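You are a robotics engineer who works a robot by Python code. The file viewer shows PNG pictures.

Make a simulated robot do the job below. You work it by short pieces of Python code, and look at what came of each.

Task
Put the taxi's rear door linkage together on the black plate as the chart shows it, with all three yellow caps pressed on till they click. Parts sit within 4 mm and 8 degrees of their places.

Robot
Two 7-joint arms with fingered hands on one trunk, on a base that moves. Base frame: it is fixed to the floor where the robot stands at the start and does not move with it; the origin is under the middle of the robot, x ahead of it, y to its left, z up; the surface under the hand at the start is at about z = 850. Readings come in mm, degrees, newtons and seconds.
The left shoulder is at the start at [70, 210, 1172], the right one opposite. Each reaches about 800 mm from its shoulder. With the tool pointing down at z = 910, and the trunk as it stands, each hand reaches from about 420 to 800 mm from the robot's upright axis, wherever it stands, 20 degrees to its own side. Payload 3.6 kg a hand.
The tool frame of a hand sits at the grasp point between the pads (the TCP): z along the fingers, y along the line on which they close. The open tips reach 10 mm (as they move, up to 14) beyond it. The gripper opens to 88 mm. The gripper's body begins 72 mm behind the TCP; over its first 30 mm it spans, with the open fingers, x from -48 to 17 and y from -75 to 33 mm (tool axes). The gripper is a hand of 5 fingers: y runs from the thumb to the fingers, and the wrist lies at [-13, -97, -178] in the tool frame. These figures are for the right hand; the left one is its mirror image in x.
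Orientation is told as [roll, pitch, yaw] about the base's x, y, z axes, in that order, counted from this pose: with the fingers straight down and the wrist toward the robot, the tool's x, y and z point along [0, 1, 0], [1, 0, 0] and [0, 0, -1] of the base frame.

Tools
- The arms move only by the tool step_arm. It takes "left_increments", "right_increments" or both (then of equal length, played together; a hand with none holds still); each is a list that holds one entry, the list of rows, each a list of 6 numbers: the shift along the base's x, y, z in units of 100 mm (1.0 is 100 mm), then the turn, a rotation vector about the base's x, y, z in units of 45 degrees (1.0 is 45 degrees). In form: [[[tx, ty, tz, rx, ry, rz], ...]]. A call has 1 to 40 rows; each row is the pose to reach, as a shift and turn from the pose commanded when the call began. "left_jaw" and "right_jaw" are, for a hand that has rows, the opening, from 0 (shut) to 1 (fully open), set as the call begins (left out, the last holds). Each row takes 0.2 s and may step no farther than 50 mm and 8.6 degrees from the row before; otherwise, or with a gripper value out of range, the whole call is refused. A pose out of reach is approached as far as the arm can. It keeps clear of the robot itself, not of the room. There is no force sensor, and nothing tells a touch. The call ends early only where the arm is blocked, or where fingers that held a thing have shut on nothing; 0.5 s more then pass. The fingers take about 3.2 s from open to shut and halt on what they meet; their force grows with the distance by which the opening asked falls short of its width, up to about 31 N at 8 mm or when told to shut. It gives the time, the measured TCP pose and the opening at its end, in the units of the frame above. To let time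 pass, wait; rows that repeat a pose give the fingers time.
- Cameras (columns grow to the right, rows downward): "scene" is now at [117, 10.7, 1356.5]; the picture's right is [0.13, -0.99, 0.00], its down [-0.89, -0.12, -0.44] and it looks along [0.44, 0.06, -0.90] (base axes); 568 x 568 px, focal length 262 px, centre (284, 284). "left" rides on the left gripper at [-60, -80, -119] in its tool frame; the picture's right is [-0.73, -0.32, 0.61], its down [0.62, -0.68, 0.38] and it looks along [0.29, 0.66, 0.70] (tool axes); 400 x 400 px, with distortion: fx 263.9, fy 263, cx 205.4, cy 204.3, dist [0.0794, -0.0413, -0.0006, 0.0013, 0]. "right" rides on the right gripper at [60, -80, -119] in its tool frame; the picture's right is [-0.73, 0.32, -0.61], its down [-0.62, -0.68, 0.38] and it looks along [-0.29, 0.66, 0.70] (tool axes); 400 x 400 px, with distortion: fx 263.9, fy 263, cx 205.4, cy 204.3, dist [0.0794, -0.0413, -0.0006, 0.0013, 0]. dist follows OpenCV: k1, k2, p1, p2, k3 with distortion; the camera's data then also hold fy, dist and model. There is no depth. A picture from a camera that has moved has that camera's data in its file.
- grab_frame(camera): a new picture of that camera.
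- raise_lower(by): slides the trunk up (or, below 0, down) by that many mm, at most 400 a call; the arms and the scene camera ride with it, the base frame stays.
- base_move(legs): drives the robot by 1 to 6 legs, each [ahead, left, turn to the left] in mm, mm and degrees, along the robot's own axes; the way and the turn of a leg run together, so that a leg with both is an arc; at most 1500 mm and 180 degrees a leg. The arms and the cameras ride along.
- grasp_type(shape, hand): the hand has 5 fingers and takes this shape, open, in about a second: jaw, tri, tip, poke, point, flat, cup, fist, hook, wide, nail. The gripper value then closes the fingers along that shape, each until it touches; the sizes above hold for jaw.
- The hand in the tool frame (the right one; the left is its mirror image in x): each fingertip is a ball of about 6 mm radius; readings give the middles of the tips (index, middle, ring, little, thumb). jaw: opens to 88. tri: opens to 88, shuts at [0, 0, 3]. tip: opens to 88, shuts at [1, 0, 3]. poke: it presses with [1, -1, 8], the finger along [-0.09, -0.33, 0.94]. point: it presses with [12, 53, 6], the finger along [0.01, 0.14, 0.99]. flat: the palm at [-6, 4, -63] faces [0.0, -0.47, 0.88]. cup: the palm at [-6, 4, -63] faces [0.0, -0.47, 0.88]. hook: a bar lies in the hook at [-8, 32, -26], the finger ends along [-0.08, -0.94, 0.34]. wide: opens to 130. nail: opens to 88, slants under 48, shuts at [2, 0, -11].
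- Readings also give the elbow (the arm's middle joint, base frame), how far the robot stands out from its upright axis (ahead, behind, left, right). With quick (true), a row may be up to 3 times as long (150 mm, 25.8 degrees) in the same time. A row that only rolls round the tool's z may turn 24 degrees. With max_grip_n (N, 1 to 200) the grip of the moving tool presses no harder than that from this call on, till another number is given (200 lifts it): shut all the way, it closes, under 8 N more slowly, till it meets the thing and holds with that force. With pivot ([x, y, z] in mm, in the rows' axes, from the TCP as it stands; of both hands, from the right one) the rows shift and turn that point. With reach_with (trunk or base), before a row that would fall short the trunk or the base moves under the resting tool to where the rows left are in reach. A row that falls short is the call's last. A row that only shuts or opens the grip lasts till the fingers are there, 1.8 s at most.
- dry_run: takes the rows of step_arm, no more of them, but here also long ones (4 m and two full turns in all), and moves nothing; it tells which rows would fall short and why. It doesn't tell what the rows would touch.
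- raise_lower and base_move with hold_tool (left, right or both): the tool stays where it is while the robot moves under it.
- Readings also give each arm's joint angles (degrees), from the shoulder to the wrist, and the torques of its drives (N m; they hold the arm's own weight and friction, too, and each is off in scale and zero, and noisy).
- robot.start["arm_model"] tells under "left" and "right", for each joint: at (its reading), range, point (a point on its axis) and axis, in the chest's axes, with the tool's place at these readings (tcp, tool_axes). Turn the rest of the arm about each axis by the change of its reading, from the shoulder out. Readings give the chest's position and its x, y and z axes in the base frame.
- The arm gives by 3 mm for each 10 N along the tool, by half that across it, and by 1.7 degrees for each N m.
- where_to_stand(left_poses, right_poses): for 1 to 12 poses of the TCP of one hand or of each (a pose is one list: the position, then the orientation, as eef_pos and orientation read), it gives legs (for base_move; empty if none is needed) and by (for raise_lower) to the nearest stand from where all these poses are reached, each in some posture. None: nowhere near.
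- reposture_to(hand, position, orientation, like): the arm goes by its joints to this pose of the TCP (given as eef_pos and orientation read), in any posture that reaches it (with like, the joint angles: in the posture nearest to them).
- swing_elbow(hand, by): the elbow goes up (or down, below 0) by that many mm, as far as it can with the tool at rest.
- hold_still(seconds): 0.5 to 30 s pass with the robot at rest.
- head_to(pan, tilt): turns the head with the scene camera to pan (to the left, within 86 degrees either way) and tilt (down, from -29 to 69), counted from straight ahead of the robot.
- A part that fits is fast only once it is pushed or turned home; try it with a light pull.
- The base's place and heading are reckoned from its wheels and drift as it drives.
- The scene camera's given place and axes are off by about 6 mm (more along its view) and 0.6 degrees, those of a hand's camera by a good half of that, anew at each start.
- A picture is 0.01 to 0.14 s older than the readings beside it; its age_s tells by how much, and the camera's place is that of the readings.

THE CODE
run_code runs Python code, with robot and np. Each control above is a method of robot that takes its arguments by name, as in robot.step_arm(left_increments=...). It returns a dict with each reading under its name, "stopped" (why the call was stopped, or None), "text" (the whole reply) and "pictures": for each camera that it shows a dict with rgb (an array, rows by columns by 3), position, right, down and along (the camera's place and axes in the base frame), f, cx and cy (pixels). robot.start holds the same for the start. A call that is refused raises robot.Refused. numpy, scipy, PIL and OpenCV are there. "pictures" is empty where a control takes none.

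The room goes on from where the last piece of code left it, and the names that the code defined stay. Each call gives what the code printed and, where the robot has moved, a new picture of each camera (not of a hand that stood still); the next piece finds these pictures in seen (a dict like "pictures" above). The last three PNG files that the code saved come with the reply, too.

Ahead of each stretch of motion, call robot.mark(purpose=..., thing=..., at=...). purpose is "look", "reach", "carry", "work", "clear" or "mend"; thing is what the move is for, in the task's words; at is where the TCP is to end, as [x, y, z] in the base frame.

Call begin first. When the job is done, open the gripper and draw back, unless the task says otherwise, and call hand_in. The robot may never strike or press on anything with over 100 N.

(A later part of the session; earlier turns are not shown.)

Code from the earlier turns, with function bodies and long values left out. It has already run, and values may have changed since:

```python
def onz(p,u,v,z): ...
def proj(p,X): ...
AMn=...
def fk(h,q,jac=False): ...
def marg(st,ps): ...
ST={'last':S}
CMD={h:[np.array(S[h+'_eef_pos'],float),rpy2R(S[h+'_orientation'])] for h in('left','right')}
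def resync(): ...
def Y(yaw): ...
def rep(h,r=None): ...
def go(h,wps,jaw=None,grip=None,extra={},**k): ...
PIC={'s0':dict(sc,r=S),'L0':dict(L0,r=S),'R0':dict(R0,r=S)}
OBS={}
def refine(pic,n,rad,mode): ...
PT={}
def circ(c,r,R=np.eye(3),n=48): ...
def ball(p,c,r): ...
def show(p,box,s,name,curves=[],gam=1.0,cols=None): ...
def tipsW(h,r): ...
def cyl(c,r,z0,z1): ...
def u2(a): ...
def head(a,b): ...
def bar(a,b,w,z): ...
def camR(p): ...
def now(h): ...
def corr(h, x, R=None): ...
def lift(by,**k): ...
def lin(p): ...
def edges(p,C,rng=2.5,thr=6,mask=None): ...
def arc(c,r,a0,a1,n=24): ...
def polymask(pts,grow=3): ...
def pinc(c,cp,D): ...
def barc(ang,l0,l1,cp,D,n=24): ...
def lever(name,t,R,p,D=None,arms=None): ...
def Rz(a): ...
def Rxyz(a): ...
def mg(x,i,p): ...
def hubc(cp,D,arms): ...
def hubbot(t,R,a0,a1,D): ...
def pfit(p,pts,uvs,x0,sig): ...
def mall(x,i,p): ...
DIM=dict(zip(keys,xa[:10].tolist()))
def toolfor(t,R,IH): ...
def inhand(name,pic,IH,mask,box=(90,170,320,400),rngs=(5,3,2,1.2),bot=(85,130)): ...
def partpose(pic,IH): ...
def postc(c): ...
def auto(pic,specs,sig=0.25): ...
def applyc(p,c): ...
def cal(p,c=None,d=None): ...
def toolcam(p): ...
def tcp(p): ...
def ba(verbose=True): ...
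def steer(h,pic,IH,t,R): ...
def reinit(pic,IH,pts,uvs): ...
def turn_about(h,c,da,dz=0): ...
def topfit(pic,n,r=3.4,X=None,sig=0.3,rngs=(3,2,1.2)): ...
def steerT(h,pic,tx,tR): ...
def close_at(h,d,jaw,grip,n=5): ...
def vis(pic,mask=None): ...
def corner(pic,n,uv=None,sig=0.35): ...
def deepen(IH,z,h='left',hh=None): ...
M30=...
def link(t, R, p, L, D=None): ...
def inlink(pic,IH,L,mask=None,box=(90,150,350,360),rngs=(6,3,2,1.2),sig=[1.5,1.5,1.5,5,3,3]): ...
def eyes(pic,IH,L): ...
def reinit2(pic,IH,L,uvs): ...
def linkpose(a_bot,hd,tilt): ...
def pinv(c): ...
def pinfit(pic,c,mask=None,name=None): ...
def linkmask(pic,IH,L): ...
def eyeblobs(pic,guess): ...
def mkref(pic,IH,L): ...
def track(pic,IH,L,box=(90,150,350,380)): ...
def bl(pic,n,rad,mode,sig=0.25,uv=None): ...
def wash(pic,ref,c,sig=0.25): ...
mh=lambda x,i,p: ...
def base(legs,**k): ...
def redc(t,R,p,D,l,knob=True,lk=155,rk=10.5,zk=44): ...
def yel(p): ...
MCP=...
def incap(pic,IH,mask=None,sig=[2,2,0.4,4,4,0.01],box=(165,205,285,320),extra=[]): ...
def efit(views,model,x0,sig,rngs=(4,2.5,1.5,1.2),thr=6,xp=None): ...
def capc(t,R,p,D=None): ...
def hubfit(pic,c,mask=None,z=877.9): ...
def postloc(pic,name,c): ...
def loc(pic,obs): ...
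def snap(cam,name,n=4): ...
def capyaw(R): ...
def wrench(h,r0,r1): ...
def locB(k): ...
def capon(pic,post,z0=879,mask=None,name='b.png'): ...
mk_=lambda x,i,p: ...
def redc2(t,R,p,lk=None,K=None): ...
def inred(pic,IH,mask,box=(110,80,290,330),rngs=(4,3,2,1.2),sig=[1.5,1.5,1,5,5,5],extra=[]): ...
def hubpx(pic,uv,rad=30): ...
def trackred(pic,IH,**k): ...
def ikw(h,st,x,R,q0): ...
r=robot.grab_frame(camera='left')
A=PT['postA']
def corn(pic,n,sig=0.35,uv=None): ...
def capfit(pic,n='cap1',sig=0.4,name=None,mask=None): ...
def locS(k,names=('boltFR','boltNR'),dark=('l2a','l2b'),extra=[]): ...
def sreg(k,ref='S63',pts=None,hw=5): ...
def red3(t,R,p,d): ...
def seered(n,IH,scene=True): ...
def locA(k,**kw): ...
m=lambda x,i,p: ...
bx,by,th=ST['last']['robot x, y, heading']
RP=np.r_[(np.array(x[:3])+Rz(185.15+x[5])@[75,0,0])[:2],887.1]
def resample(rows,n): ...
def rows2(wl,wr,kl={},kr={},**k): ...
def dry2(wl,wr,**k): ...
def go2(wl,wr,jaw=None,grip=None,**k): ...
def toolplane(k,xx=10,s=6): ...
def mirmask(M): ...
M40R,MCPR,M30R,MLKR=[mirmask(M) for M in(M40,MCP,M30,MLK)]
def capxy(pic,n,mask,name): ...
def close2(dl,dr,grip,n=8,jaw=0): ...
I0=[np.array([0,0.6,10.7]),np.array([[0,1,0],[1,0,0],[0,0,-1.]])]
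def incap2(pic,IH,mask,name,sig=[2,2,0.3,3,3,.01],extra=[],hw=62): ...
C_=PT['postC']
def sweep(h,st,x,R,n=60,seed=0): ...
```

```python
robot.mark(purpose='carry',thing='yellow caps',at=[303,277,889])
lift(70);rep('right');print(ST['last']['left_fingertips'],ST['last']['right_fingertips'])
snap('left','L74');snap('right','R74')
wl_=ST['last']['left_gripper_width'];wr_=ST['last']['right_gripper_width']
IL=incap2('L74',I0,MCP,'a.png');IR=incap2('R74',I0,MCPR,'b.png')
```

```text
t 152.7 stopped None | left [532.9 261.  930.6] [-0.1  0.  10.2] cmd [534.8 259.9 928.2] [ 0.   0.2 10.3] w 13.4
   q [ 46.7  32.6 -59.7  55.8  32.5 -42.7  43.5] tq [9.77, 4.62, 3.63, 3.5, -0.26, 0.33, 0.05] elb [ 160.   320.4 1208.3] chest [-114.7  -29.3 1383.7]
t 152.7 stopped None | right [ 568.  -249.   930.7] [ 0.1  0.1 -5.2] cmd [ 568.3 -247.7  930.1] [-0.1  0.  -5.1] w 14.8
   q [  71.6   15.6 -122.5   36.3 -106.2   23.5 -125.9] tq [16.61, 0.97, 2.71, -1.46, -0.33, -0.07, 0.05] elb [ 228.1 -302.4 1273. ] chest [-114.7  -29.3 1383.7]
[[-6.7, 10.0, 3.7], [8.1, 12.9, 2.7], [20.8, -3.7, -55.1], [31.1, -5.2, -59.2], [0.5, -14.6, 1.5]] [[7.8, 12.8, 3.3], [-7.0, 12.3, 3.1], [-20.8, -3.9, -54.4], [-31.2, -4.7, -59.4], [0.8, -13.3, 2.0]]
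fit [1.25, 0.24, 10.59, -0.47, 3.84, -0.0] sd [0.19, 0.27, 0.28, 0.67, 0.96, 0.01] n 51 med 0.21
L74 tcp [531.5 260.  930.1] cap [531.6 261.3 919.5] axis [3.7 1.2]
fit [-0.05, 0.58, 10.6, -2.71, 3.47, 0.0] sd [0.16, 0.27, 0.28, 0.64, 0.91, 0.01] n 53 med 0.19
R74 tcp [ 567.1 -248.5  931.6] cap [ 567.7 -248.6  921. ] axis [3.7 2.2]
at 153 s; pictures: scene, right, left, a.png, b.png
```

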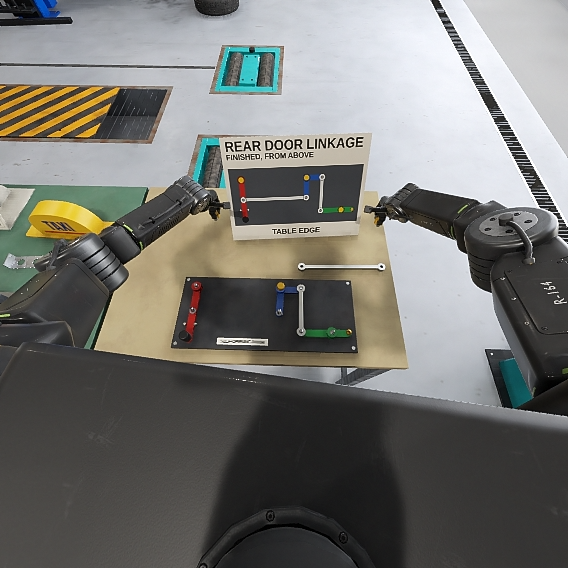

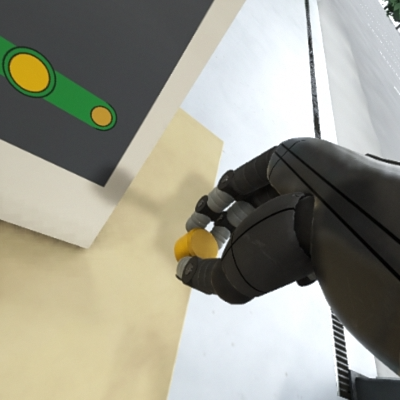

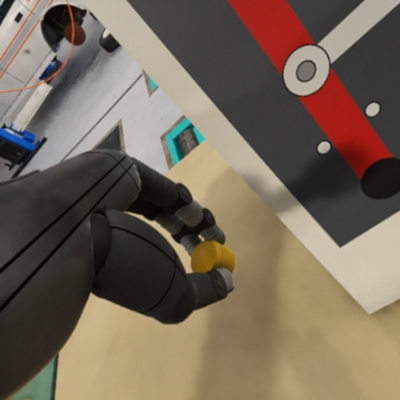

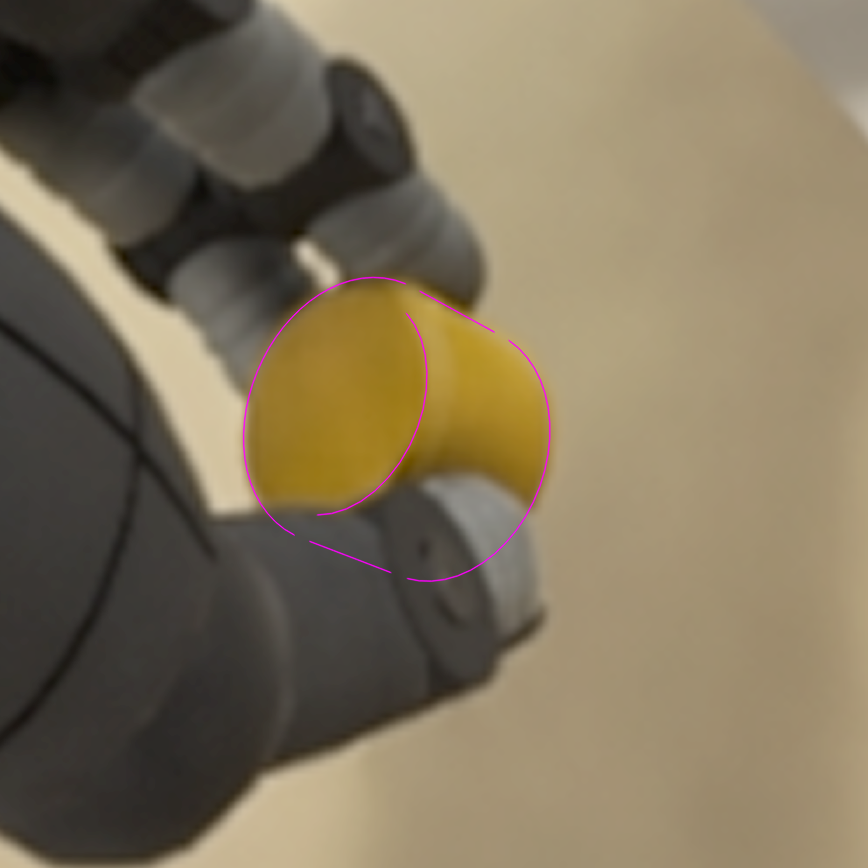

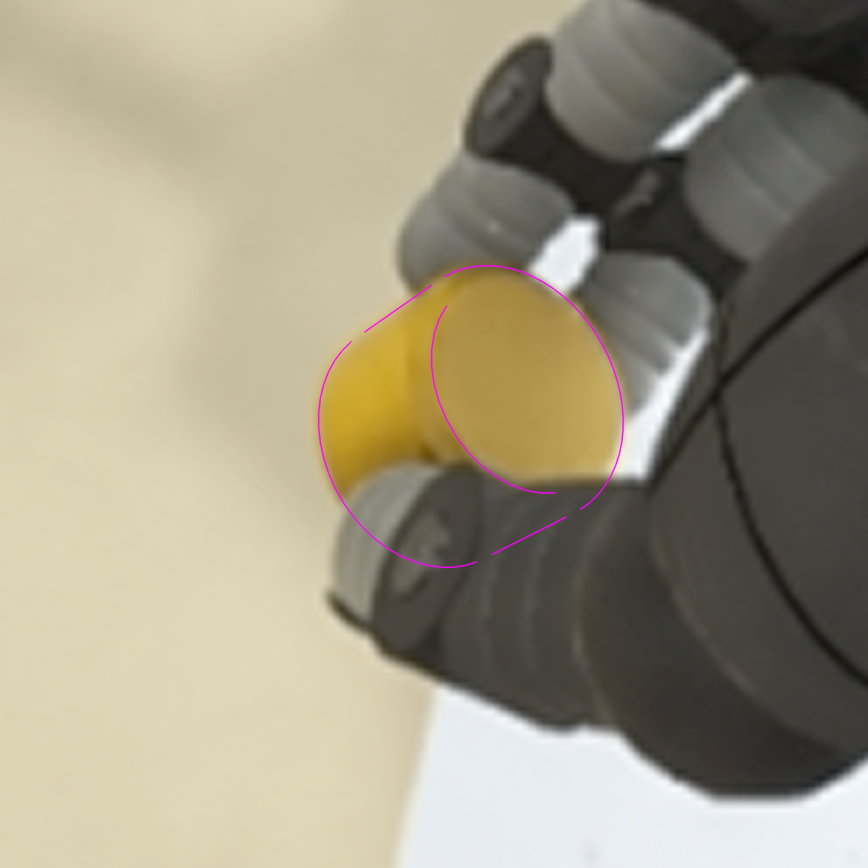

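```python
st=(bx,-29,th,1384);O=np.array([bx+2.3,-29,1384]);Rb=Rz(th)
HP=np.array([[0,0,11],[60,-80,-119],[80,-95,-105],[80,-60,-100],[20,45,-30],[-48,35,-60],[-48,-75,-100],[20,-57,-60],[-13,-97,-178]],float)
def chartd(P):
    # distance in front of the chart plane
    a=np.array([493,211,855.]);e=np.array([563,-206,855.])-a;u=np.array([640,237,1116.])-a;n=np.cross(e,u);n/=np.linalg.norm(n);n*=-np.sign(n[0]);return (P-a)@n
for s0 in [(470,-255,960),(420,-260,980)]:
    q=np.array(ST['last']['right_joint angles'])
    for s in np.linspace(0,1,6): q,e,mg_,P=ikw('right',st,np.array([567,-249,930])*(1-s)+s*np.array(s0),Y(-5),q)
    for x1,yw,like in [((215,-135,965),45,[40,49,-100,116,1,-44,62]),((215,-135,965),65,[35,49,-90,116,30,-40,10])]:
        q1,e,mg_,P=ikw('right',st,x1,Y(yw),like);print(s0,q,'->',q1,round(e,1),round(mg_))
        for s in np.linspace(0,1,9):
            x,R,P=fk('right',q*(1-s)+q1*s);W=(x+HP@R.T)@Rb.T+O;print('     ',(Rb@x+O).round(),'zmin',W[:,2].min().round(),'chart',chartd(W).min().round(),'xmin',W[:,0].min().round(),'tilt',np.degrees(np.arccos(-R[2,2])).round())
```

```text
(470, -255, 960) [  66.4   40.7 -100.5   82.4 -147.2   45.6 -103.6] -> [ 40.3  55.2 -90.2 127.4  15.5 -47.1  45.3] 0.0 17
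code110:12: RuntimeWarning: invalid value encountered in arccos
  x,R,P=fk('right',q*(1-s)+q1*s);W=(x+HP@R.T)@Rb.T+O;print('     ',(Rb@x+O).round(),'zmin',W[:,2].min().round(),'chart',chartd(W).min().round(),'xmin',W[:,0].min().round(),'tilt',np.degrees(np.arccos(-R[2,2])).round())
      [ 470. -255.  960.] zmin 949.0 chart 112.0 xmin 372.0 tilt nan
      [ 413. -165.  956.] zmin 947.0 chart 138.0 xmin 339.0 tilt 36.0
      [378. -99. 990.] zmin 959.0 chart 171.0 xmin 299.0 tilt 69.0
      [ 367.  -67. 1032.] zmin 987.0 chart 204.0 xmin 282.0 tilt 93.0
      [ 370.  -67. 1057.] zmin 1003.0 chart 235.0 xmin 262.0 tilt 100.0
      [ 369.  -86. 1053.] zmin 1015.0 chart 237.0 xmin 234.0 tilt 87.0
      [ 346. -109. 1025.] zmin 1004.0 chart 245.0 xmin 208.0 tilt 62.0
      [ 294. -126.  989.] zmin 980.0 chart 276.0 xmin 146.0 tilt 31.0
      [ 215. -135.  965.] zmin 954.0 chart 323.0 xmin 91.0 tilt nan
(470, -255, 960) [  66.4   40.7 -100.5   82.4 -147.2   45.6 -103.6] -> [ 36.5  55.8 -81.2 123.1  41.2 -40.1   6.4] 0.0 21
      [ 470. -255.  960.] zmin 949.0 chart 112.0 xmin 372.0 tilt nan
      [ 411. -167.  955.] zmin 947.0 chart 139.0 xmin 340.0 tilt 36.0
      [ 378. -101.  992.] zmin 961.0 chart 171.0 xmin 303.0 tilt 69.0
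      [ 373.  -71. 1037.] zmin 990.0 chart 199.0 xmin 289.0 tilt 93.0
      [ 384.  -75. 1063.] zmin 1009.0 chart 222.0 xmin 276.0 tilt 102.0
      [ 388.  -98. 1056.] zmin 1013.0 chart 224.0 xmin 252.0 tilt 90.0
      [ 365. -123. 1022.] zmin 1005.0 chart 229.0 xmin 230.0 tilt 65.0
      [ 306. -136.  983.] zmin 974.0 chart 264.0 xmin 171.0 tilt 34.0
      [ 215. -135.  965.] zmin 954.0 chart 321.0 xmin 102.0 tilt nan
(420, -260, 980) [  63.9   49.4  -97.2   98.3 -152.3   52.8 -100.4] -> [ 40.3  55.2 -90.2 127.4  15.5 -47.1  45.3] 0.0 17
      [ 420. -260.  980.] zmin 969.0 chart 165.0 xmin 322.0 tilt nan
      [ 362. -171.  975.] zmin 966.0 chart 191.0 xmin 292.0 tilt 36.0
      [ 325. -102. 1009.] zmin 979.0 chart 223.0 xmin 255.0 tilt 69.0
      [ 318.  -66. 1053.] zmin 1009.0 chart 254.0 xmin 243.0 tilt 93.0
      [ 330.  -61. 1079.] zmin 1026.0 chart 280.0 xmin 238.0 tilt 100.0
      [ 340.  -78. 1074.] zmin 1033.0 chart 272.0 xmin 217.0 tilt 88.0
      [ 330. -102. 1042.] zmin 1018.0 chart 266.0 xmin 196.0 tilt 62.0
      [ 288. -122.  999.] zmin 989.0 chart 285.0 xmin 140.0 tilt 32.0
      [ 215. -135.  965.] zmin 954.0 chart 323.0 xmin 91.0 tilt nan
(420, -260, 980) [  63.9   49.4  -97.2   98.3 -152.3   52.8 -100.4] -> [ 36.5  55.8 -81.2 123.1  41.2 -40.1   6.4] 0.0 21
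      [ 420. -260.  980.] zmin 969.0 chart 165.0 xmin 322.0 tilt nan
      [ 359. -173.  974.] zmin 965.0 chart 192.0 xmin 294.0 tilt 36.0
      [ 324. -105. 1011.] zmin 981.0 chart 224.0 xmin 259.0 tilt 68.0
      [ 323.  -69. 1059.] zmin 1013.0 chart 250.0 xmin 250.0 tilt 93.0
      [ 343.  -68. 1087.] zmin 1033.0 chart 267.0 xmin 252.0 tilt 103.0
      [ 361.  -89. 1079.] zmin 1037.0 chart 259.0 xmin 235.0 tilt 92.0
      [ 351. -115. 1040.] zmin 1018.0 chart 250.0 xmin 218.0 tilt 66.0
      [ 300. -132.  993.] zmin 984.0 chart 273.0 xmin 167.0 tilt 34.0
      [ 215. -135.  965.] zmin 954.0 chart 321.0 xmin 102.0 tilt nan
at 153 s; pictures: none, as the robot has not moved
```

```python
tl=steerT('left','L74',[A[0]-6,A[1]+6,926],-20)
go2([([420,272,938],0),tl],[([470,-255,965],-5)],v=35,blend=1)
robot.mark(purpose='carry',thing='yellow cap',at=[210,-128,889])
r=robot.reposture_to(hand='right',position=[212.,-135.,955.],orientation=[0.,0.,55.],like=[38.,55.,-86.,124.,28.,-43.,26.]);ST['last']=r
CMD['right']=[np.array([212.,-135,955]),Y(55)];rep('right');rep('left');print(r['right_fingertips'],r['left_fingertips'])
snap('left','L75');snap('right','R75');snap('scene','S75');vis('L75',MCP);vis('R75',MCPR)
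```

```text
t 156.0 stopped None | left [297.  283.3 933.1] [ -0.3   0.1 -20. ] cmd [300.2 283.3 924.1] [  0.1   0.1 -20.1] w 12.9
   q [ 19.2  72.3 -61.8 107.1  29.2 -25.6  41.7] tq [3.89, 9.22, 3.98, 2.79, -0.15, 0.43, 0.01] elb [   8.5  463.6 1278.2] chest [-115.8  -27.2 1383.9]
t 156.0 stopped None | right [ 470.8 -257.2  966.2] [ 0.   0.  -4.8] cmd [ 470. -255.  965.] [ 0.  0. -5.] w 13.5
   q [  79.7   38.3 -120.4   83.4 -144.6   39.5  -91.2] tq [13.4, 0.2, 5.09, -0.16, -0.47, 0.05, 0.03] elb [ 195.9 -416.1 1322.6] chest [-115.8  -27.2 1383.9]
!! time_s: 156.0
left_eef_pos: [297.0, 283.3, 933.1]
left_orientation: [-0.3, 0.1, -20.0]
left_gripper_width: 12.9
left_shape: tri
left_fingertips: [[-6.9, 10.3, 2.8], [7.1, 11.5, 2.3], [21.2, -3.1, -54.7], [31.1, -5.2, -59.2], [0.5, -14.6, 1.5]]
left_joint angles: [19.2, 72.3, -61.8, 107.1, 29.2, -25.6, 41.7]
left_joint torques: [3.89, 9.22, 3.98, 2.79, -0.15, 0.43, 0.01]
left_elbow: [8.5, 463.6, 1278.2]
right_eef_pos: [470.8, -257.2, 966.2]
right_orientation: [0.0, 0.0, -4.8]
right_gripper_width: 13.5
right_shape: tri
right_fingertips: [[7.8, 12.8, 3.3], [-6.7, 11.3, 3.0], [-20.8, -3.9, -54.4], [-31.2, -4.7, -59.4], [0.8, -13.3, 2.0]]
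right_joint angles: [79.7, 38.3, -120.4, 83.4, -144.6, 39.5, -91.2]
right_joint torques: [13.4, 0.2, 5.09, -0.16, -0.47, 0.05, 0.03]
right_elbow: [195.9, -416.1, 1322.6]
left joints allow a turn about the tool's z of: [10.0, -60.0]
right joints allow a turn 
Traceback (most recent call last):
  File "code111", line 4, in <module>
    r=robot.reposture_to(hand='right',position=[212.,-135.,955.],orientation=[0.,0.,55.],like=[38.,55.,-86.,124.,28.,-43.,26.]);ST['last']=r
Refused: it found no way there; nothing moved
at 156 s; pictures: scene, right, left
```

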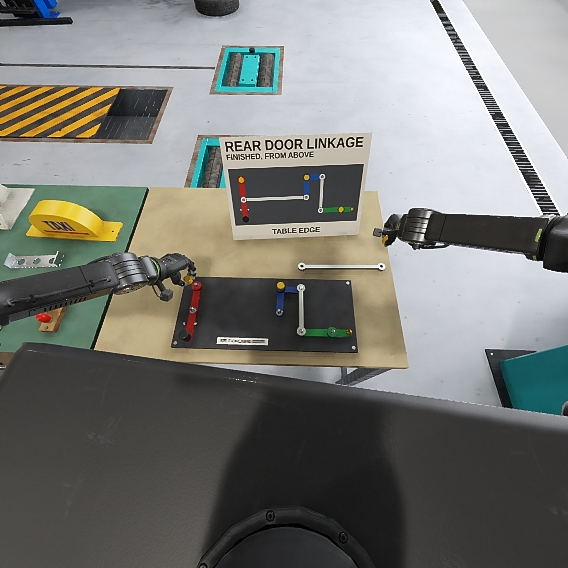

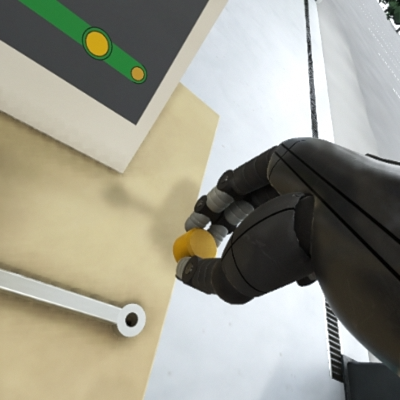

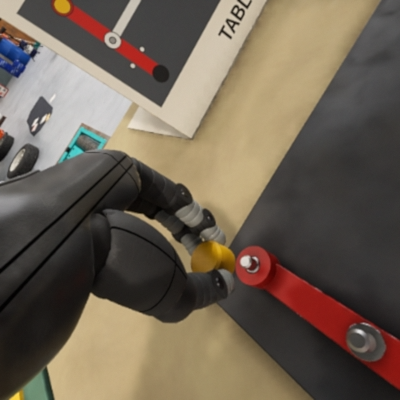

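```python
snap('left','L75');snap('right','R75');snap('scene','S75');vis('L75',MCP);vis('R75',MCPR)
p=cal(PIC['L75'])
h=hubfit('L75',A,MCP);c,im=pinfit('L75',RP,name='c.png')
im=topfit('L75','postA');u,v,_=OBS.pop(('L75','postA'));print('post',onz(p,u,v,A[2]))
show(p,(170,210,300,320),7,'b.png',[circ(np.r_[h,877.9],14),circ(onz(p,u,v,A[2]),3.4),circ(np.r_[h,877.9],6.1)],0.7)
IL=incap2('L75',[IL[0],I0[1]],MCP,'a.png')
```

```text
cBL (np.float64(160.9), np.float64(106.6)); cTL (np.float64(15.6), np.float64(12.0)); cap1 (np.float64(151.1), np.float64(159.5)); cap3 (np.float64(110.8), np.float64(141.3)); chBL (np.float64(191.4), np.float64(138.7)); chk (np.float64(160.3), np.float64(73.3)); chr (np.float64(112.2), np.float64(39.9)); chy (np.float64(61.5), np.float64(5.4)); l1a (np.float64(156.8), np.float64(323.6)); postA (np.float64(246.4), np.float64(262.4)); 
cap2 (np.float64(161.2), np.float64(191.3)); chc (np.float64(94.8), np.float64(42.5)); l2b (np.float64(129.3), np.float64(320.5)); 
fit [304.21, 277.41] sd [0.08, 0.08] n 61 med 0.20
fit [229.66, 270.25, 9.21] sd [0.06, 0.07, 0.06] n 55 med 0.42
fit [305.2, 277.15, -0.39, 0.08] sd [0.14, 0.12, 0.13, 0.08] n 31 med 0.34
post [305.2 277.2 887.5]
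fit [1.04, 0.07, 10.42, -0.67, 0.78, 0.0] sd [0.18, 0.28, 0.28, 0.62, 0.97, 0.01] n 47 med 0.16
L75 tcp [296.3 282.7 931.6] cap [296.7 283.7 921.2] axis [1.3 0.5]
at 156 s; pictures: c.png, b.png, a.png
```

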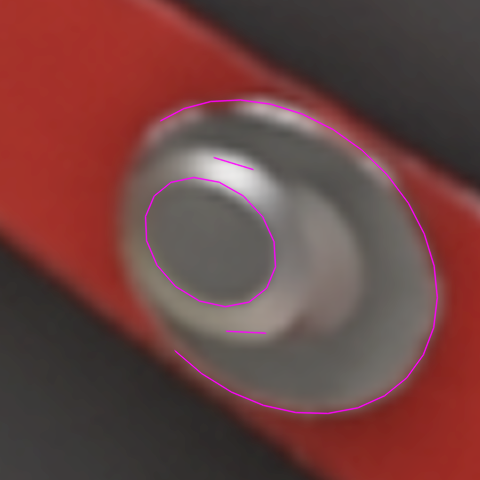

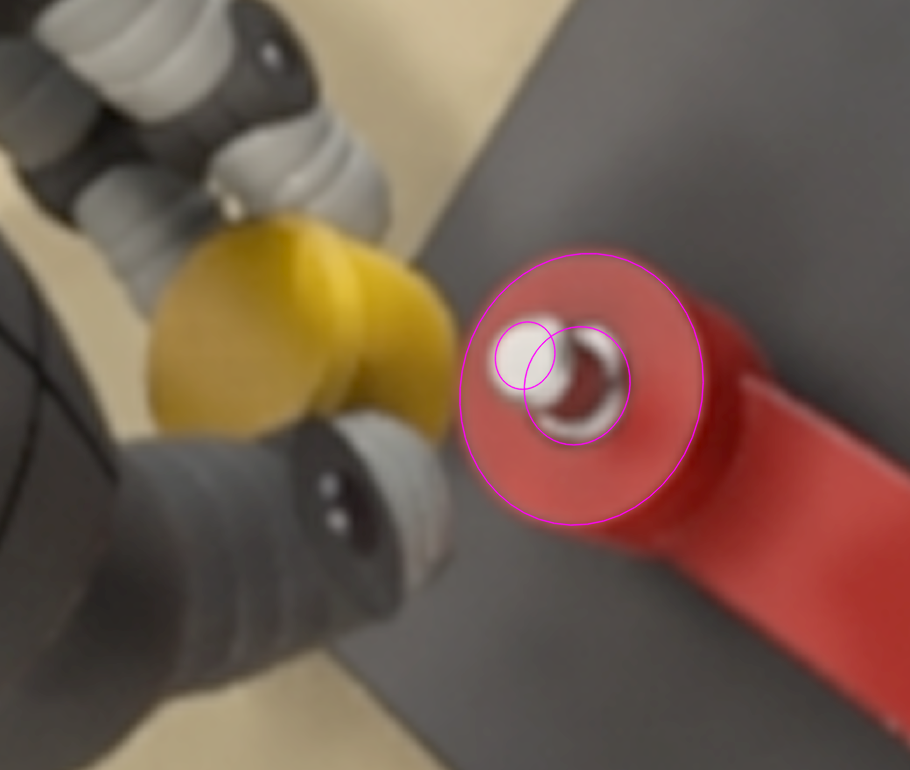

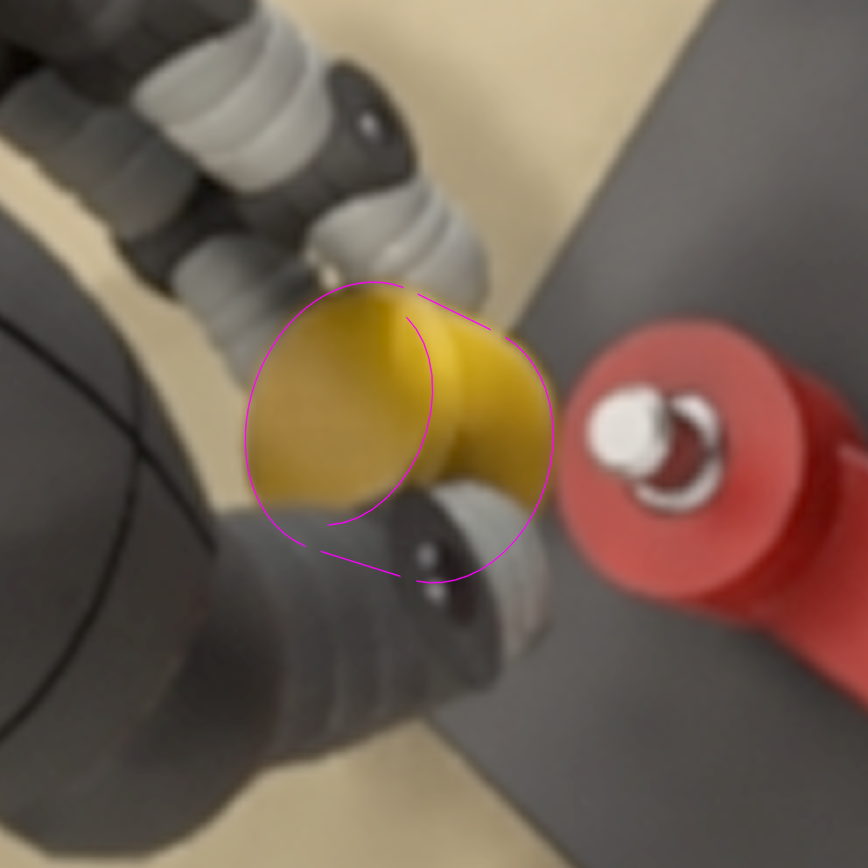

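```python
p=cal(PIC['L75'])
obs=[(np.r_[A[:2],877.9],*proj(p,[304.4,277.35,877.9])[0],0.15)]+corn('L75','chBL',0.7)+[(np.r_[228.4,270.3,872],*proj(p,[229.66,270.25,872])[0],0.4)]
loc('L75',obs);p=cal(PIC['L75'])
HA=hubfit('L75',A,MCP);RP,_=pinfit('L75',RP);o=corn('L75','chBL')[0];CH1=onz(p,o[1],o[2],PT['chBL'][2]);print(tcp(PIC['L75'])[0])
def locA2(k,hub=True):
    snap('left',k);c,_=pinfit(k,RP,name='c.png');obs=wash(k,RP,c,0.25);o=corn(k,'chBL',0.4)[0];obs+=[(CH1,)+o[1:]]
    return loc(k,obs)
def capsteer(h,pic,I,t):
    xs,Rs=tcp(PIC[pic]);return (CMD[h][0]+np.array(t)-(xs+Rs@I[0]),None)
robot.mark(purpose='carry',thing='yellow cap',at=[303,277,889])
t=capsteer('left','L75',IL,[A[0],A[1],891.5])
go('left',[(t[0]+[0,0,10],None),t],v=9,blend=0.6)
locA2('L76');IL=incap2('L76',[IL[0],I0[1]],MCP,'a.png',extra=postc(A)[:3]+[circ(np.r_[HA,877.9],14)])
```

```text
chBL [190.8 138.1] [-0.6 -0.6]
shift [-1.95, -0.43, -0.19] rot [-0.06, 0.06, -0.02] res [[0.0, 0.0], [-0.2, -0.1], [0.0, 0.0]]
fit [302.81, 277.47] sd [0.07, 0.07] n 61 med 0.19
fit [228.41, 270.34, 9.2] sd [0.06, 0.07, 0.06] n 54 med 0.42
chBL [190.8 138.1] [0.2 0.1]
[295.2 282.8 931.3]
t 157.6 stopped None | left [304.5 279.2 899.1] [  0.1   0.1 -20.1] cmd [307.7 277.  894.7] [  0.1   0.1 -20.1] w 12.9
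   q [ 20.3  66.8 -64.4 100.2  26.2 -23.7  42. ] tq [4.22, 8.25, 3.96, 2.49, -0.22, 0.44, 0.04] elb [  20.9  450.4 1252.8] chest [-115.8  -27.2 1384.4]
fit [228.75, 270.67, 9.16] sd [0.05, 0.06, 0.05] n 53 med 0.45
chBL [174.6 128.3] [-0.4  0.5]
shift [-1.31, -0.76, 0.01] rot [0.04, 0.05, 0.03] res [[-0.0, 0.0], [0.1, -0.1]]
fit [1.12, 0.31, 10.23, 2.32, -3.61, 0.0] sd [0.21, 0.35, 0.28, 1.51, 2.13, 0.01] n 47 med 0.24
L76 tcp [303.8 277.8 899. ] cap [304.4 278.7 888.7] axis [-3.9 -1. ]
at 158 s; pictures: scene, left, c.png, a.png
```

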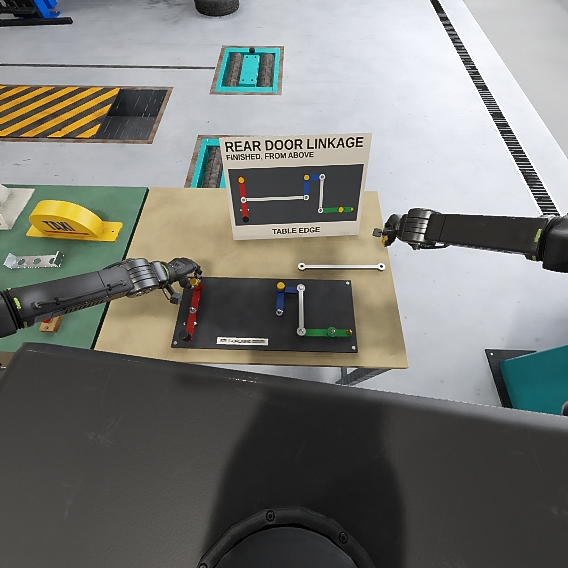

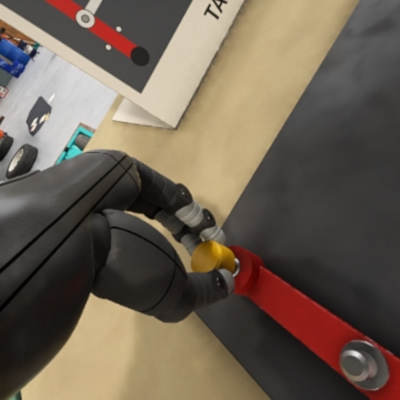

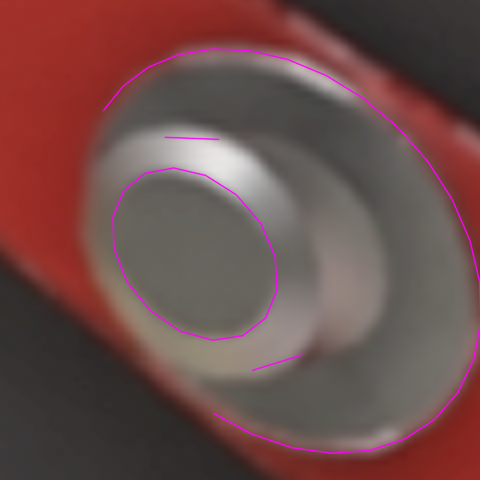

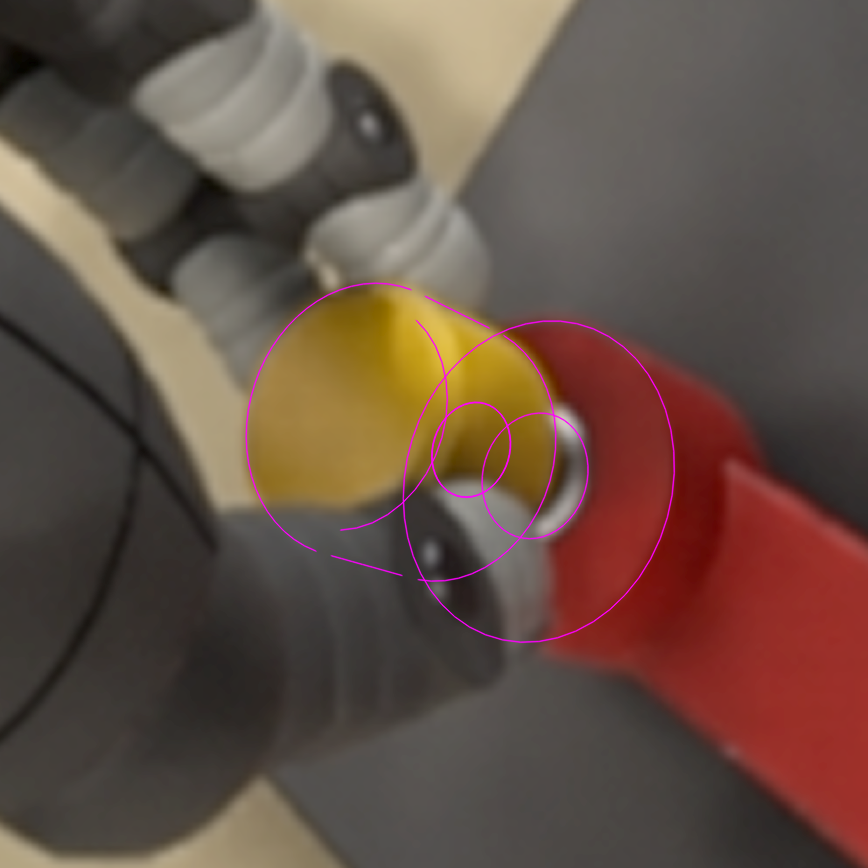

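```python
IL=[np.array([1.08,0.15,10.4]),I0[1]]
t=capsteer('left','L76',IL,[A[0],A[1],888.4]);print(t[0]-CMD['left'][0])
go('left',[t],v=2,ease=False)
locA2('L77');_=incap2('L77',IL,MCP,'a.png',sig=[1,1,.2,.5,.5,.01],extra=postc(A)[:3]+[circ(np.r_[HA,877.9],14)])
```

```text
[-1.3 -1.3 -0.2]
t 158.2 stopped None | left [305.  276.2 898.4] [  0.1   0.1 -20.1] cmd [306.4 275.6 894.5] [  0.1   0.1 -20.1] w 12.9
   q [ 20.   66.5 -64.2 100.4  25.7 -24.   42.3] tq [4.37, 8.49, 3.59, 2.96, -0.08, 0.36, -0.02] elb [  17.6  452.3 1250.7] chest [-115.8  -27.3 1384.3]
fit [227.87, 270.22, 9.07] sd [0.05, 0.06, 0.05] n 53 med 0.41
chBL [172.7 128.8] [ 0.1 -0. ]
shift [-0.42, -0.39, -0.13] rot [-0.0, 0.02, 0.03] res [[-0.0, -0.0], [0.1, 0.0]]
fit [0.98, 0.09, 10.33, -0.07, 0.16, -0.0] sd [0.13, 0.18, 0.19, 0.41, 0.45, 0.01] n 49 med 0.20
L77 tcp [303.1 276.1 897.6] cap [303.5 277.  887.2] axis [ 0.3 -0.1]
at 158 s; pictures: scene, c.png, a.png
```

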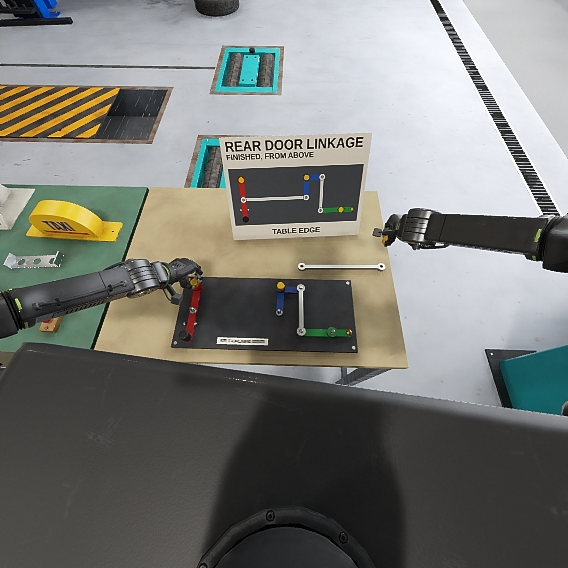

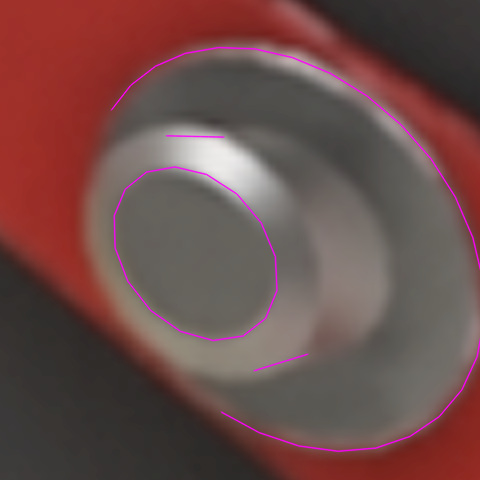

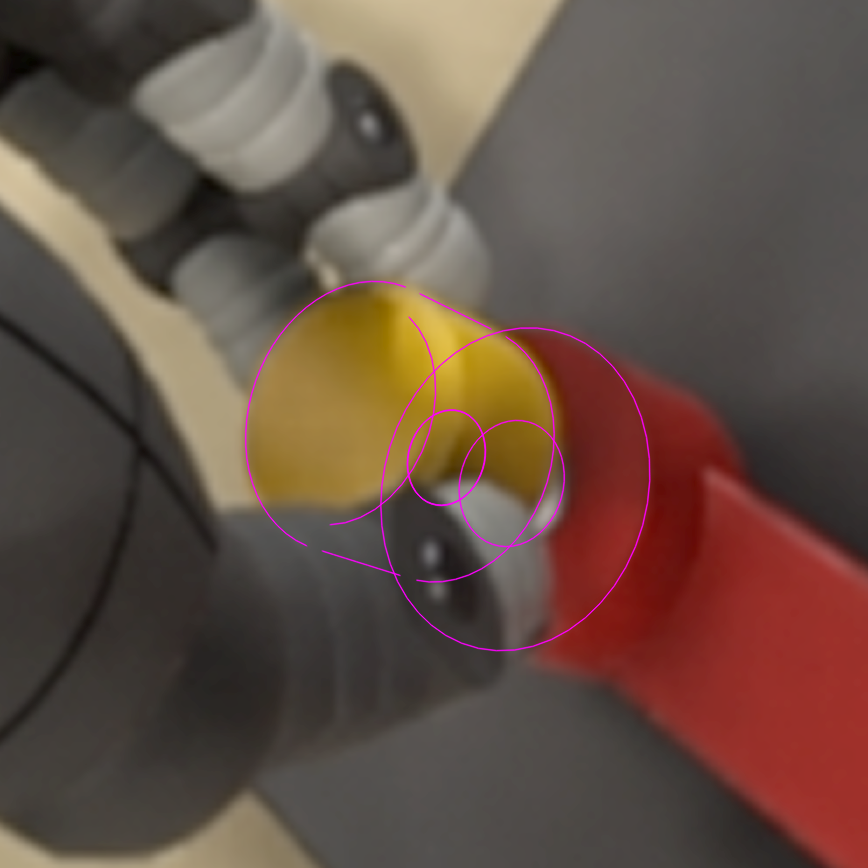

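```python
robot.mark(purpose='work',thing='yellow cap',at=[303,277,888])
r0=ST['last'];p0=CMD['left'][0]
go('left',[(p0+[-0.4,0.3,-4.5],None)],v=1.6,ease=False);wrench('left',r0,ST['last'])
locA2('L78');_=incap2('L78',IL,MCP,'a.png',sig=[1,1,.2,2,2,.01],extra=postc(A)[:3]+[circ(np.r_[HA,877.9],14)]);print(ST['last']['left_fingertips'])
```

```text
t 159.4 stopped None | left [305.1 277.4 895.7] [  0.1   0.1 -20.1] cmd [306.  275.9 890. ] [  0.1   0.1 -20.1] w 13.0
   q [ 19.7  66.1 -64.1  99.8  25.2 -23.7  42.4] tq [3.71, 8.56, 3.17, 2.95, 0.01, 0.35, 0.05] elb [  18.7  450.7 1249. ] chest [-115.5  -27.2 1384.3]
force on hand [ 1.1  0.3 -0. ]
fit [228.4, 271.14, 9.12] sd [0.05, 0.06, 0.05] n 52 med 0.38
chBL [171.  127.8] [0.  1.3]
shift [-1.21, -1.17, 0.22] rot [0.11, -0.01, -0.01] res [[0.0, 0.0], [-0.1, -0.2]]
fit [1.28, 0.11, 10.29, 1.38, 0.28, 0.0] sd [0.15, 0.22, 0.19, 0.61, 0.92, 0.01] n 52 med 0.19
L78 tcp [302.9 275.9 894.2] cap [303.4 277.1 884. ] axis [-0.2 -1.5]
[[-6.9, 10.3, 2.8], [7.1, 11.5, 2.3], [21.2, -3.1, -54.7], [31.1, -5.2, -59.2], [0.5, -14.6, 1.5]]
at 159 s; pictures: scene, left, c.png, a.png
```

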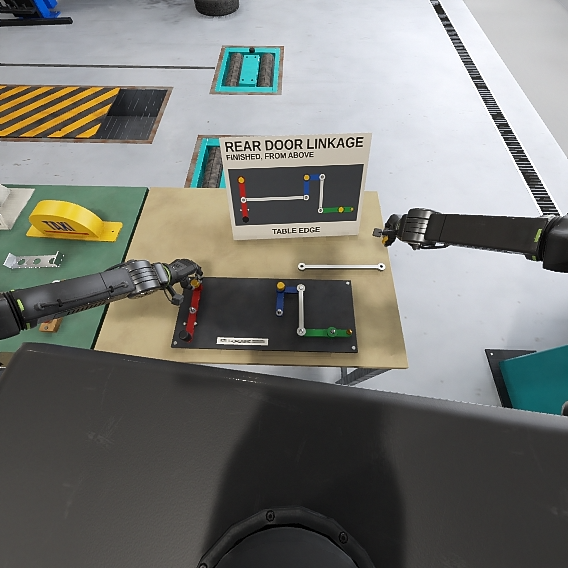

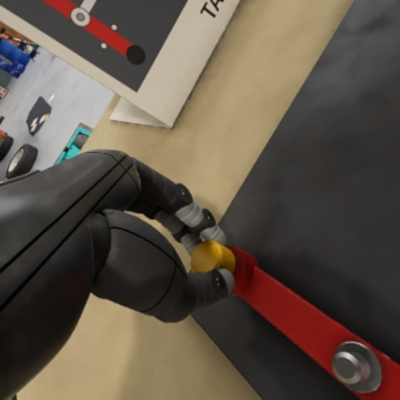

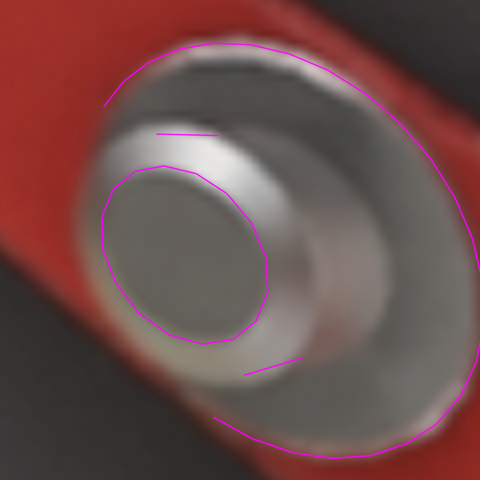

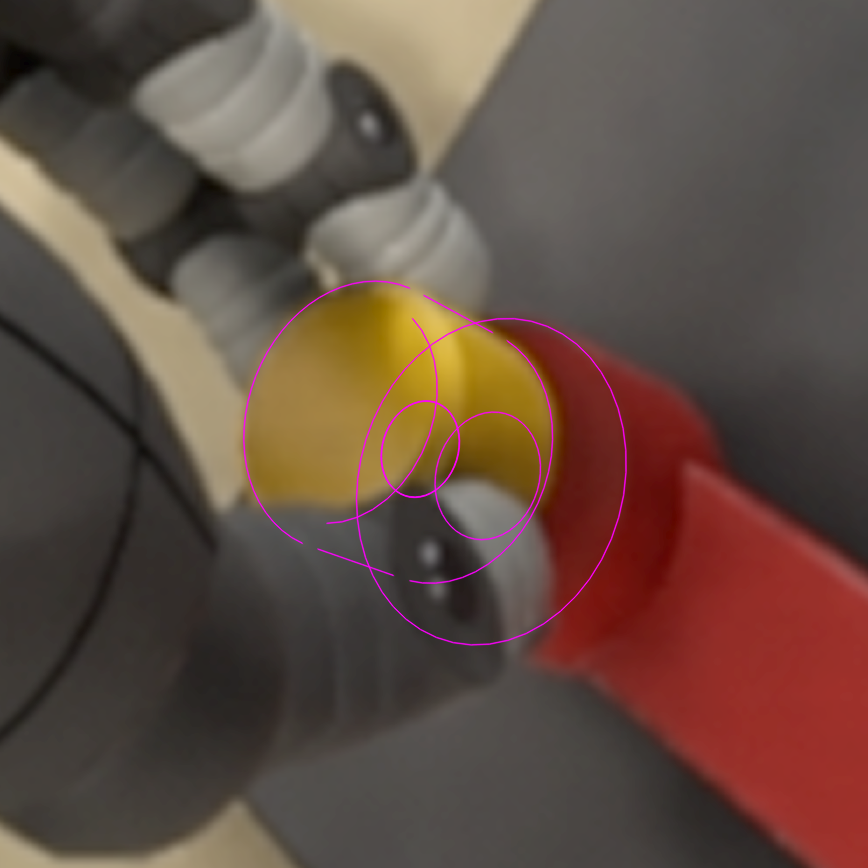

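```python
r0=ST['last'];p0=CMD['left'][0]
go('left',[(p0+[-0.2,0.2,-12.5],None)],v=1.8,ease=False,grip=28,jaw=0);wrench('left',r0,ST['last'])
locA2('L79');I_=incap2('L79',IL,MCP,'a.png',sig=[.5,.5,2,2,2,.01],extra=postc(A)[:3]+[circ(np.r_[HA,877.9],14)]);print(ST['last']['left_fingertips'],ST['last']['right_gripper_width']);capon('L79',A)
```

```text
t 161.4 stopped None | left [304.2 271.1 887.9] [ -0.1  -0.3 -20.2] cmd [305.8 276.1 877.5] [  0.1   0.1 -20.1] w 10.5
   q [ 18.9  64.6 -63.8  98.1  24.2 -22.6  42.5] tq [2.6, 14.03, 2.78, -5.99, -0.74, -1.83, -0.61] elb [  20.2  445.  1241.3] chest [-117.6  -32.4 1384.7]
!! time_s: 161.4
left_eef_pos: [304.2, 271.1, 887.9]
left_orientation: [-0.1, -0.3, -20.2]
left_gripper_width: 10.5
left_shape: tri
left_fingertips: [[-3.0, 5.8, 2.4], [7.1, 11.5, 2.3], [20.8, -3.7, -54.6], [31.1, -5.2, -59.2], [-4.2, -8.7, 0.8]]
left_joint angles: [18.9, 64.6, -63.8, 98.1, 24.2, -22.6, 42.5]
left_joint torques: [2.6, 14.03, 2.78, -5.99, -0.74, -1.83, -0.61]
left_elbow: [20.2, 445.0, 1241.3]
right_eef_pos: [468.5, -258.7, 966.3]
right_orientation: [0.1, -0.1, -4.9]
right_gripper_width: 14.2
right_shape: tri
right_fingertips: [[7.0, 12.6, 3.5], [-7.0, 12.1, 3.3], [-20.8, -3.9, -54
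force on hand [ -7.9 -10.9  14.7]
fit [227.98, 270.01, 8.93] sd [0.08, 0.09, 0.1] n 26 med 0.34
chBL [163.3 128.3] [1.4 0.4]
shift [-0.89, -0.29, 0.34] rot [0.04, -0.12, -0.04] res [[0.0, 0.0], [-0.2, -0.1]]
fit [1.65, -0.28, 10.64, -1.19, -2.0, 0.0] sd [0.31, 0.42, 0.61, 1.03, 1.54, 0.01] n 20 med 0.35
L79 tcp [301.1 270.1 886.3] cap [301.5 271.7 875.6] axis [-1.7  1.9]
[[-3.0, 5.8, 2.4], [7.1, 11.5, 2.3], [20.8, -3.7, -54.6], [31.1, -5.2, -59.2], [-4.2, -8.7, 0.8]] 14.2
fit [302.9, 277.64, 878.61] sd [0.15, 0.1, 0.25] n 26 med 0.52
at 161 s; pictures: scene, left, c.png, a.png, b.png
```

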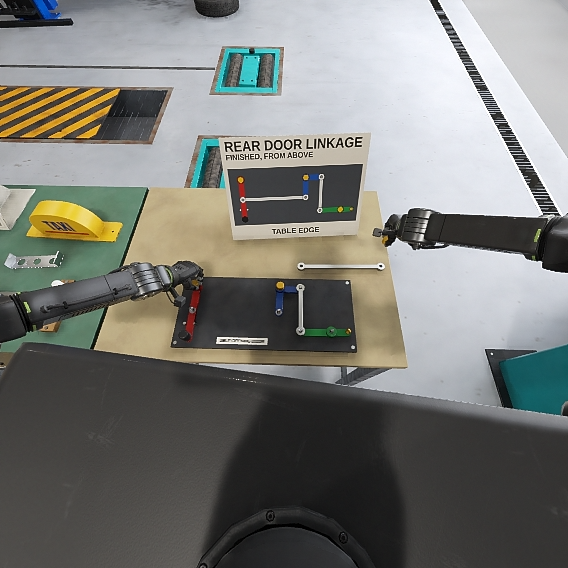

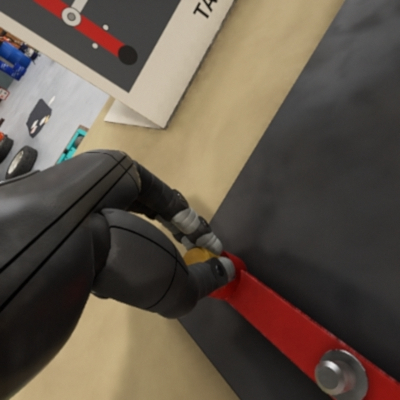

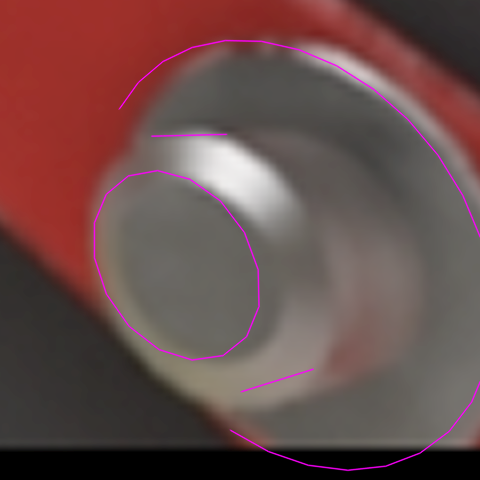

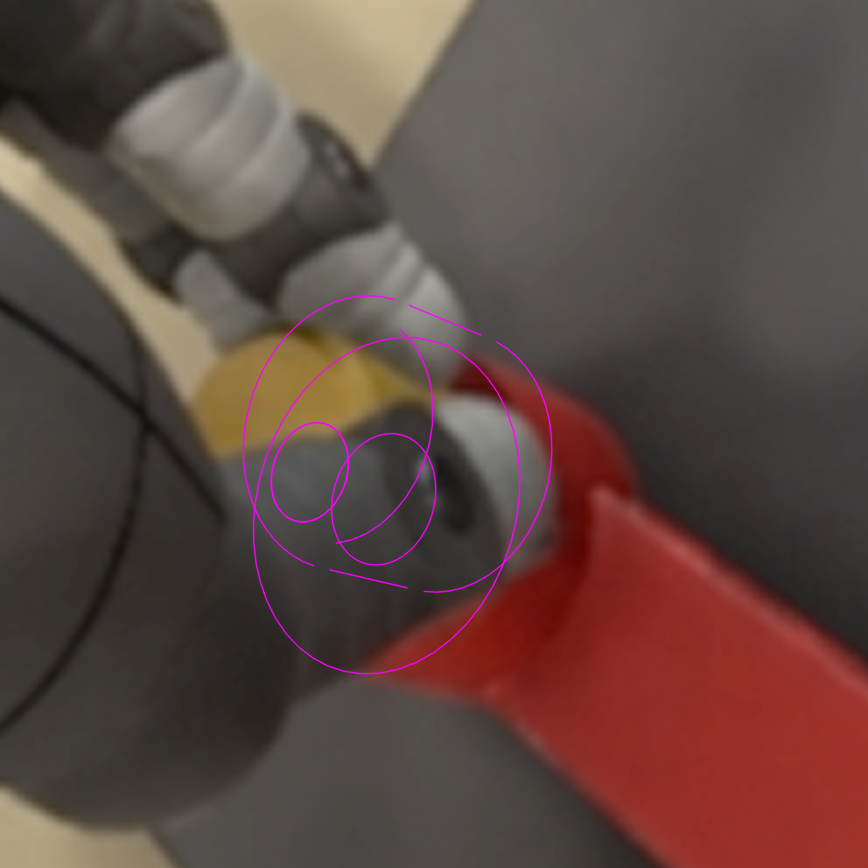

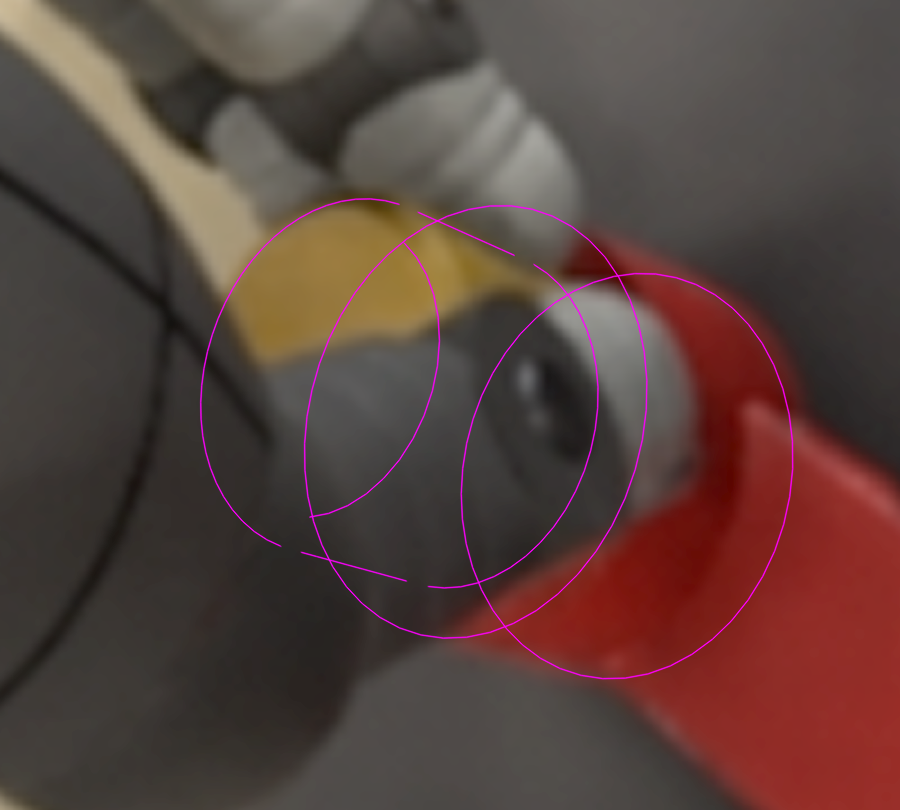

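```python
robot.mark(purpose='work',thing='yellow cap',at=[303,277,889])
p0=CMD['left'][0]
go('left',[(p0+[0,0,8.0],None)],v=2,ease=False,jaw=29,grip=16)
def locA3(k,mask):
    snap('left',k);p=cal(PIC[k])
    # pin top (large, near) + chart corner
    m=lambda x,i,p:[circ(np.r_[x,RP[2]],DIM['rt'],n=32)]
    x=efit([(p,None)],m,RP[:2]+PTOFF,[3,3],rngs=(4,2.5,1.5))-PTOFF
    o=corn(k,'chBL',0.4)[0];return loc(k,[(RP,*proj(p,np.r_[x,RP[2]])[0],0.3),(CH1,)+o[1:]])
m=lambda x,i,p:[circ(np.r_[x,RP[2]],DIM['rt'],n=32)]
PTOFF=np.mean([efit([(cal(PIC[k]),None)],m,RP[:2],[3,3],rngs=(3,2,1.5))-RP[:2] for k in('L76','L77','L78')],0)
locA3('L80',M30);print(tcp(PIC['L80'])[0]);capon('L80',A,mask=M30)
```

```text
t 162.8 stopped None | left [302.7 277.1 889.5] [  0.1   0.1 -20.1] cmd [305.8 276.1 885.5] [  0.1   0.1 -20.1] w 31.7
   q [ 19.3  65.4 -64.   98.7  24.9 -23.2  42.2] tq [4.73, 8.28, 3.5, 2.43, -0.11, 0.38, -0.06] elb [  21.   447.6 1245.5] chest [-116.7  -29.4 1384.3]
fit [228.5, 270.42] sd [0.06, 0.06] n 27 med 0.35
fit [228.47, 270.39] sd [0.05, 0.06] n 31 med 0.35
fit [228.4, 270.37] sd [0.06, 0.06] n 24 med 0.30
fit [228.76, 270.31] sd [0.05, 0.06] n 25 med 0.29
chBL [167.2 124.5] [-0.3  0.1]
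shift [-1.27, -0.4, 0.01] rot [0.02, 0.05, 0.05] res [[-0.0, 0.0], [0.1, -0.1]]
[301.9 276.2 888.9]
fit [302.78, 277.4, 879.99] sd [0.14, 0.08, 0.2] n 58 med 0.34
at 163 s; pictures: scene, left, b.png
```

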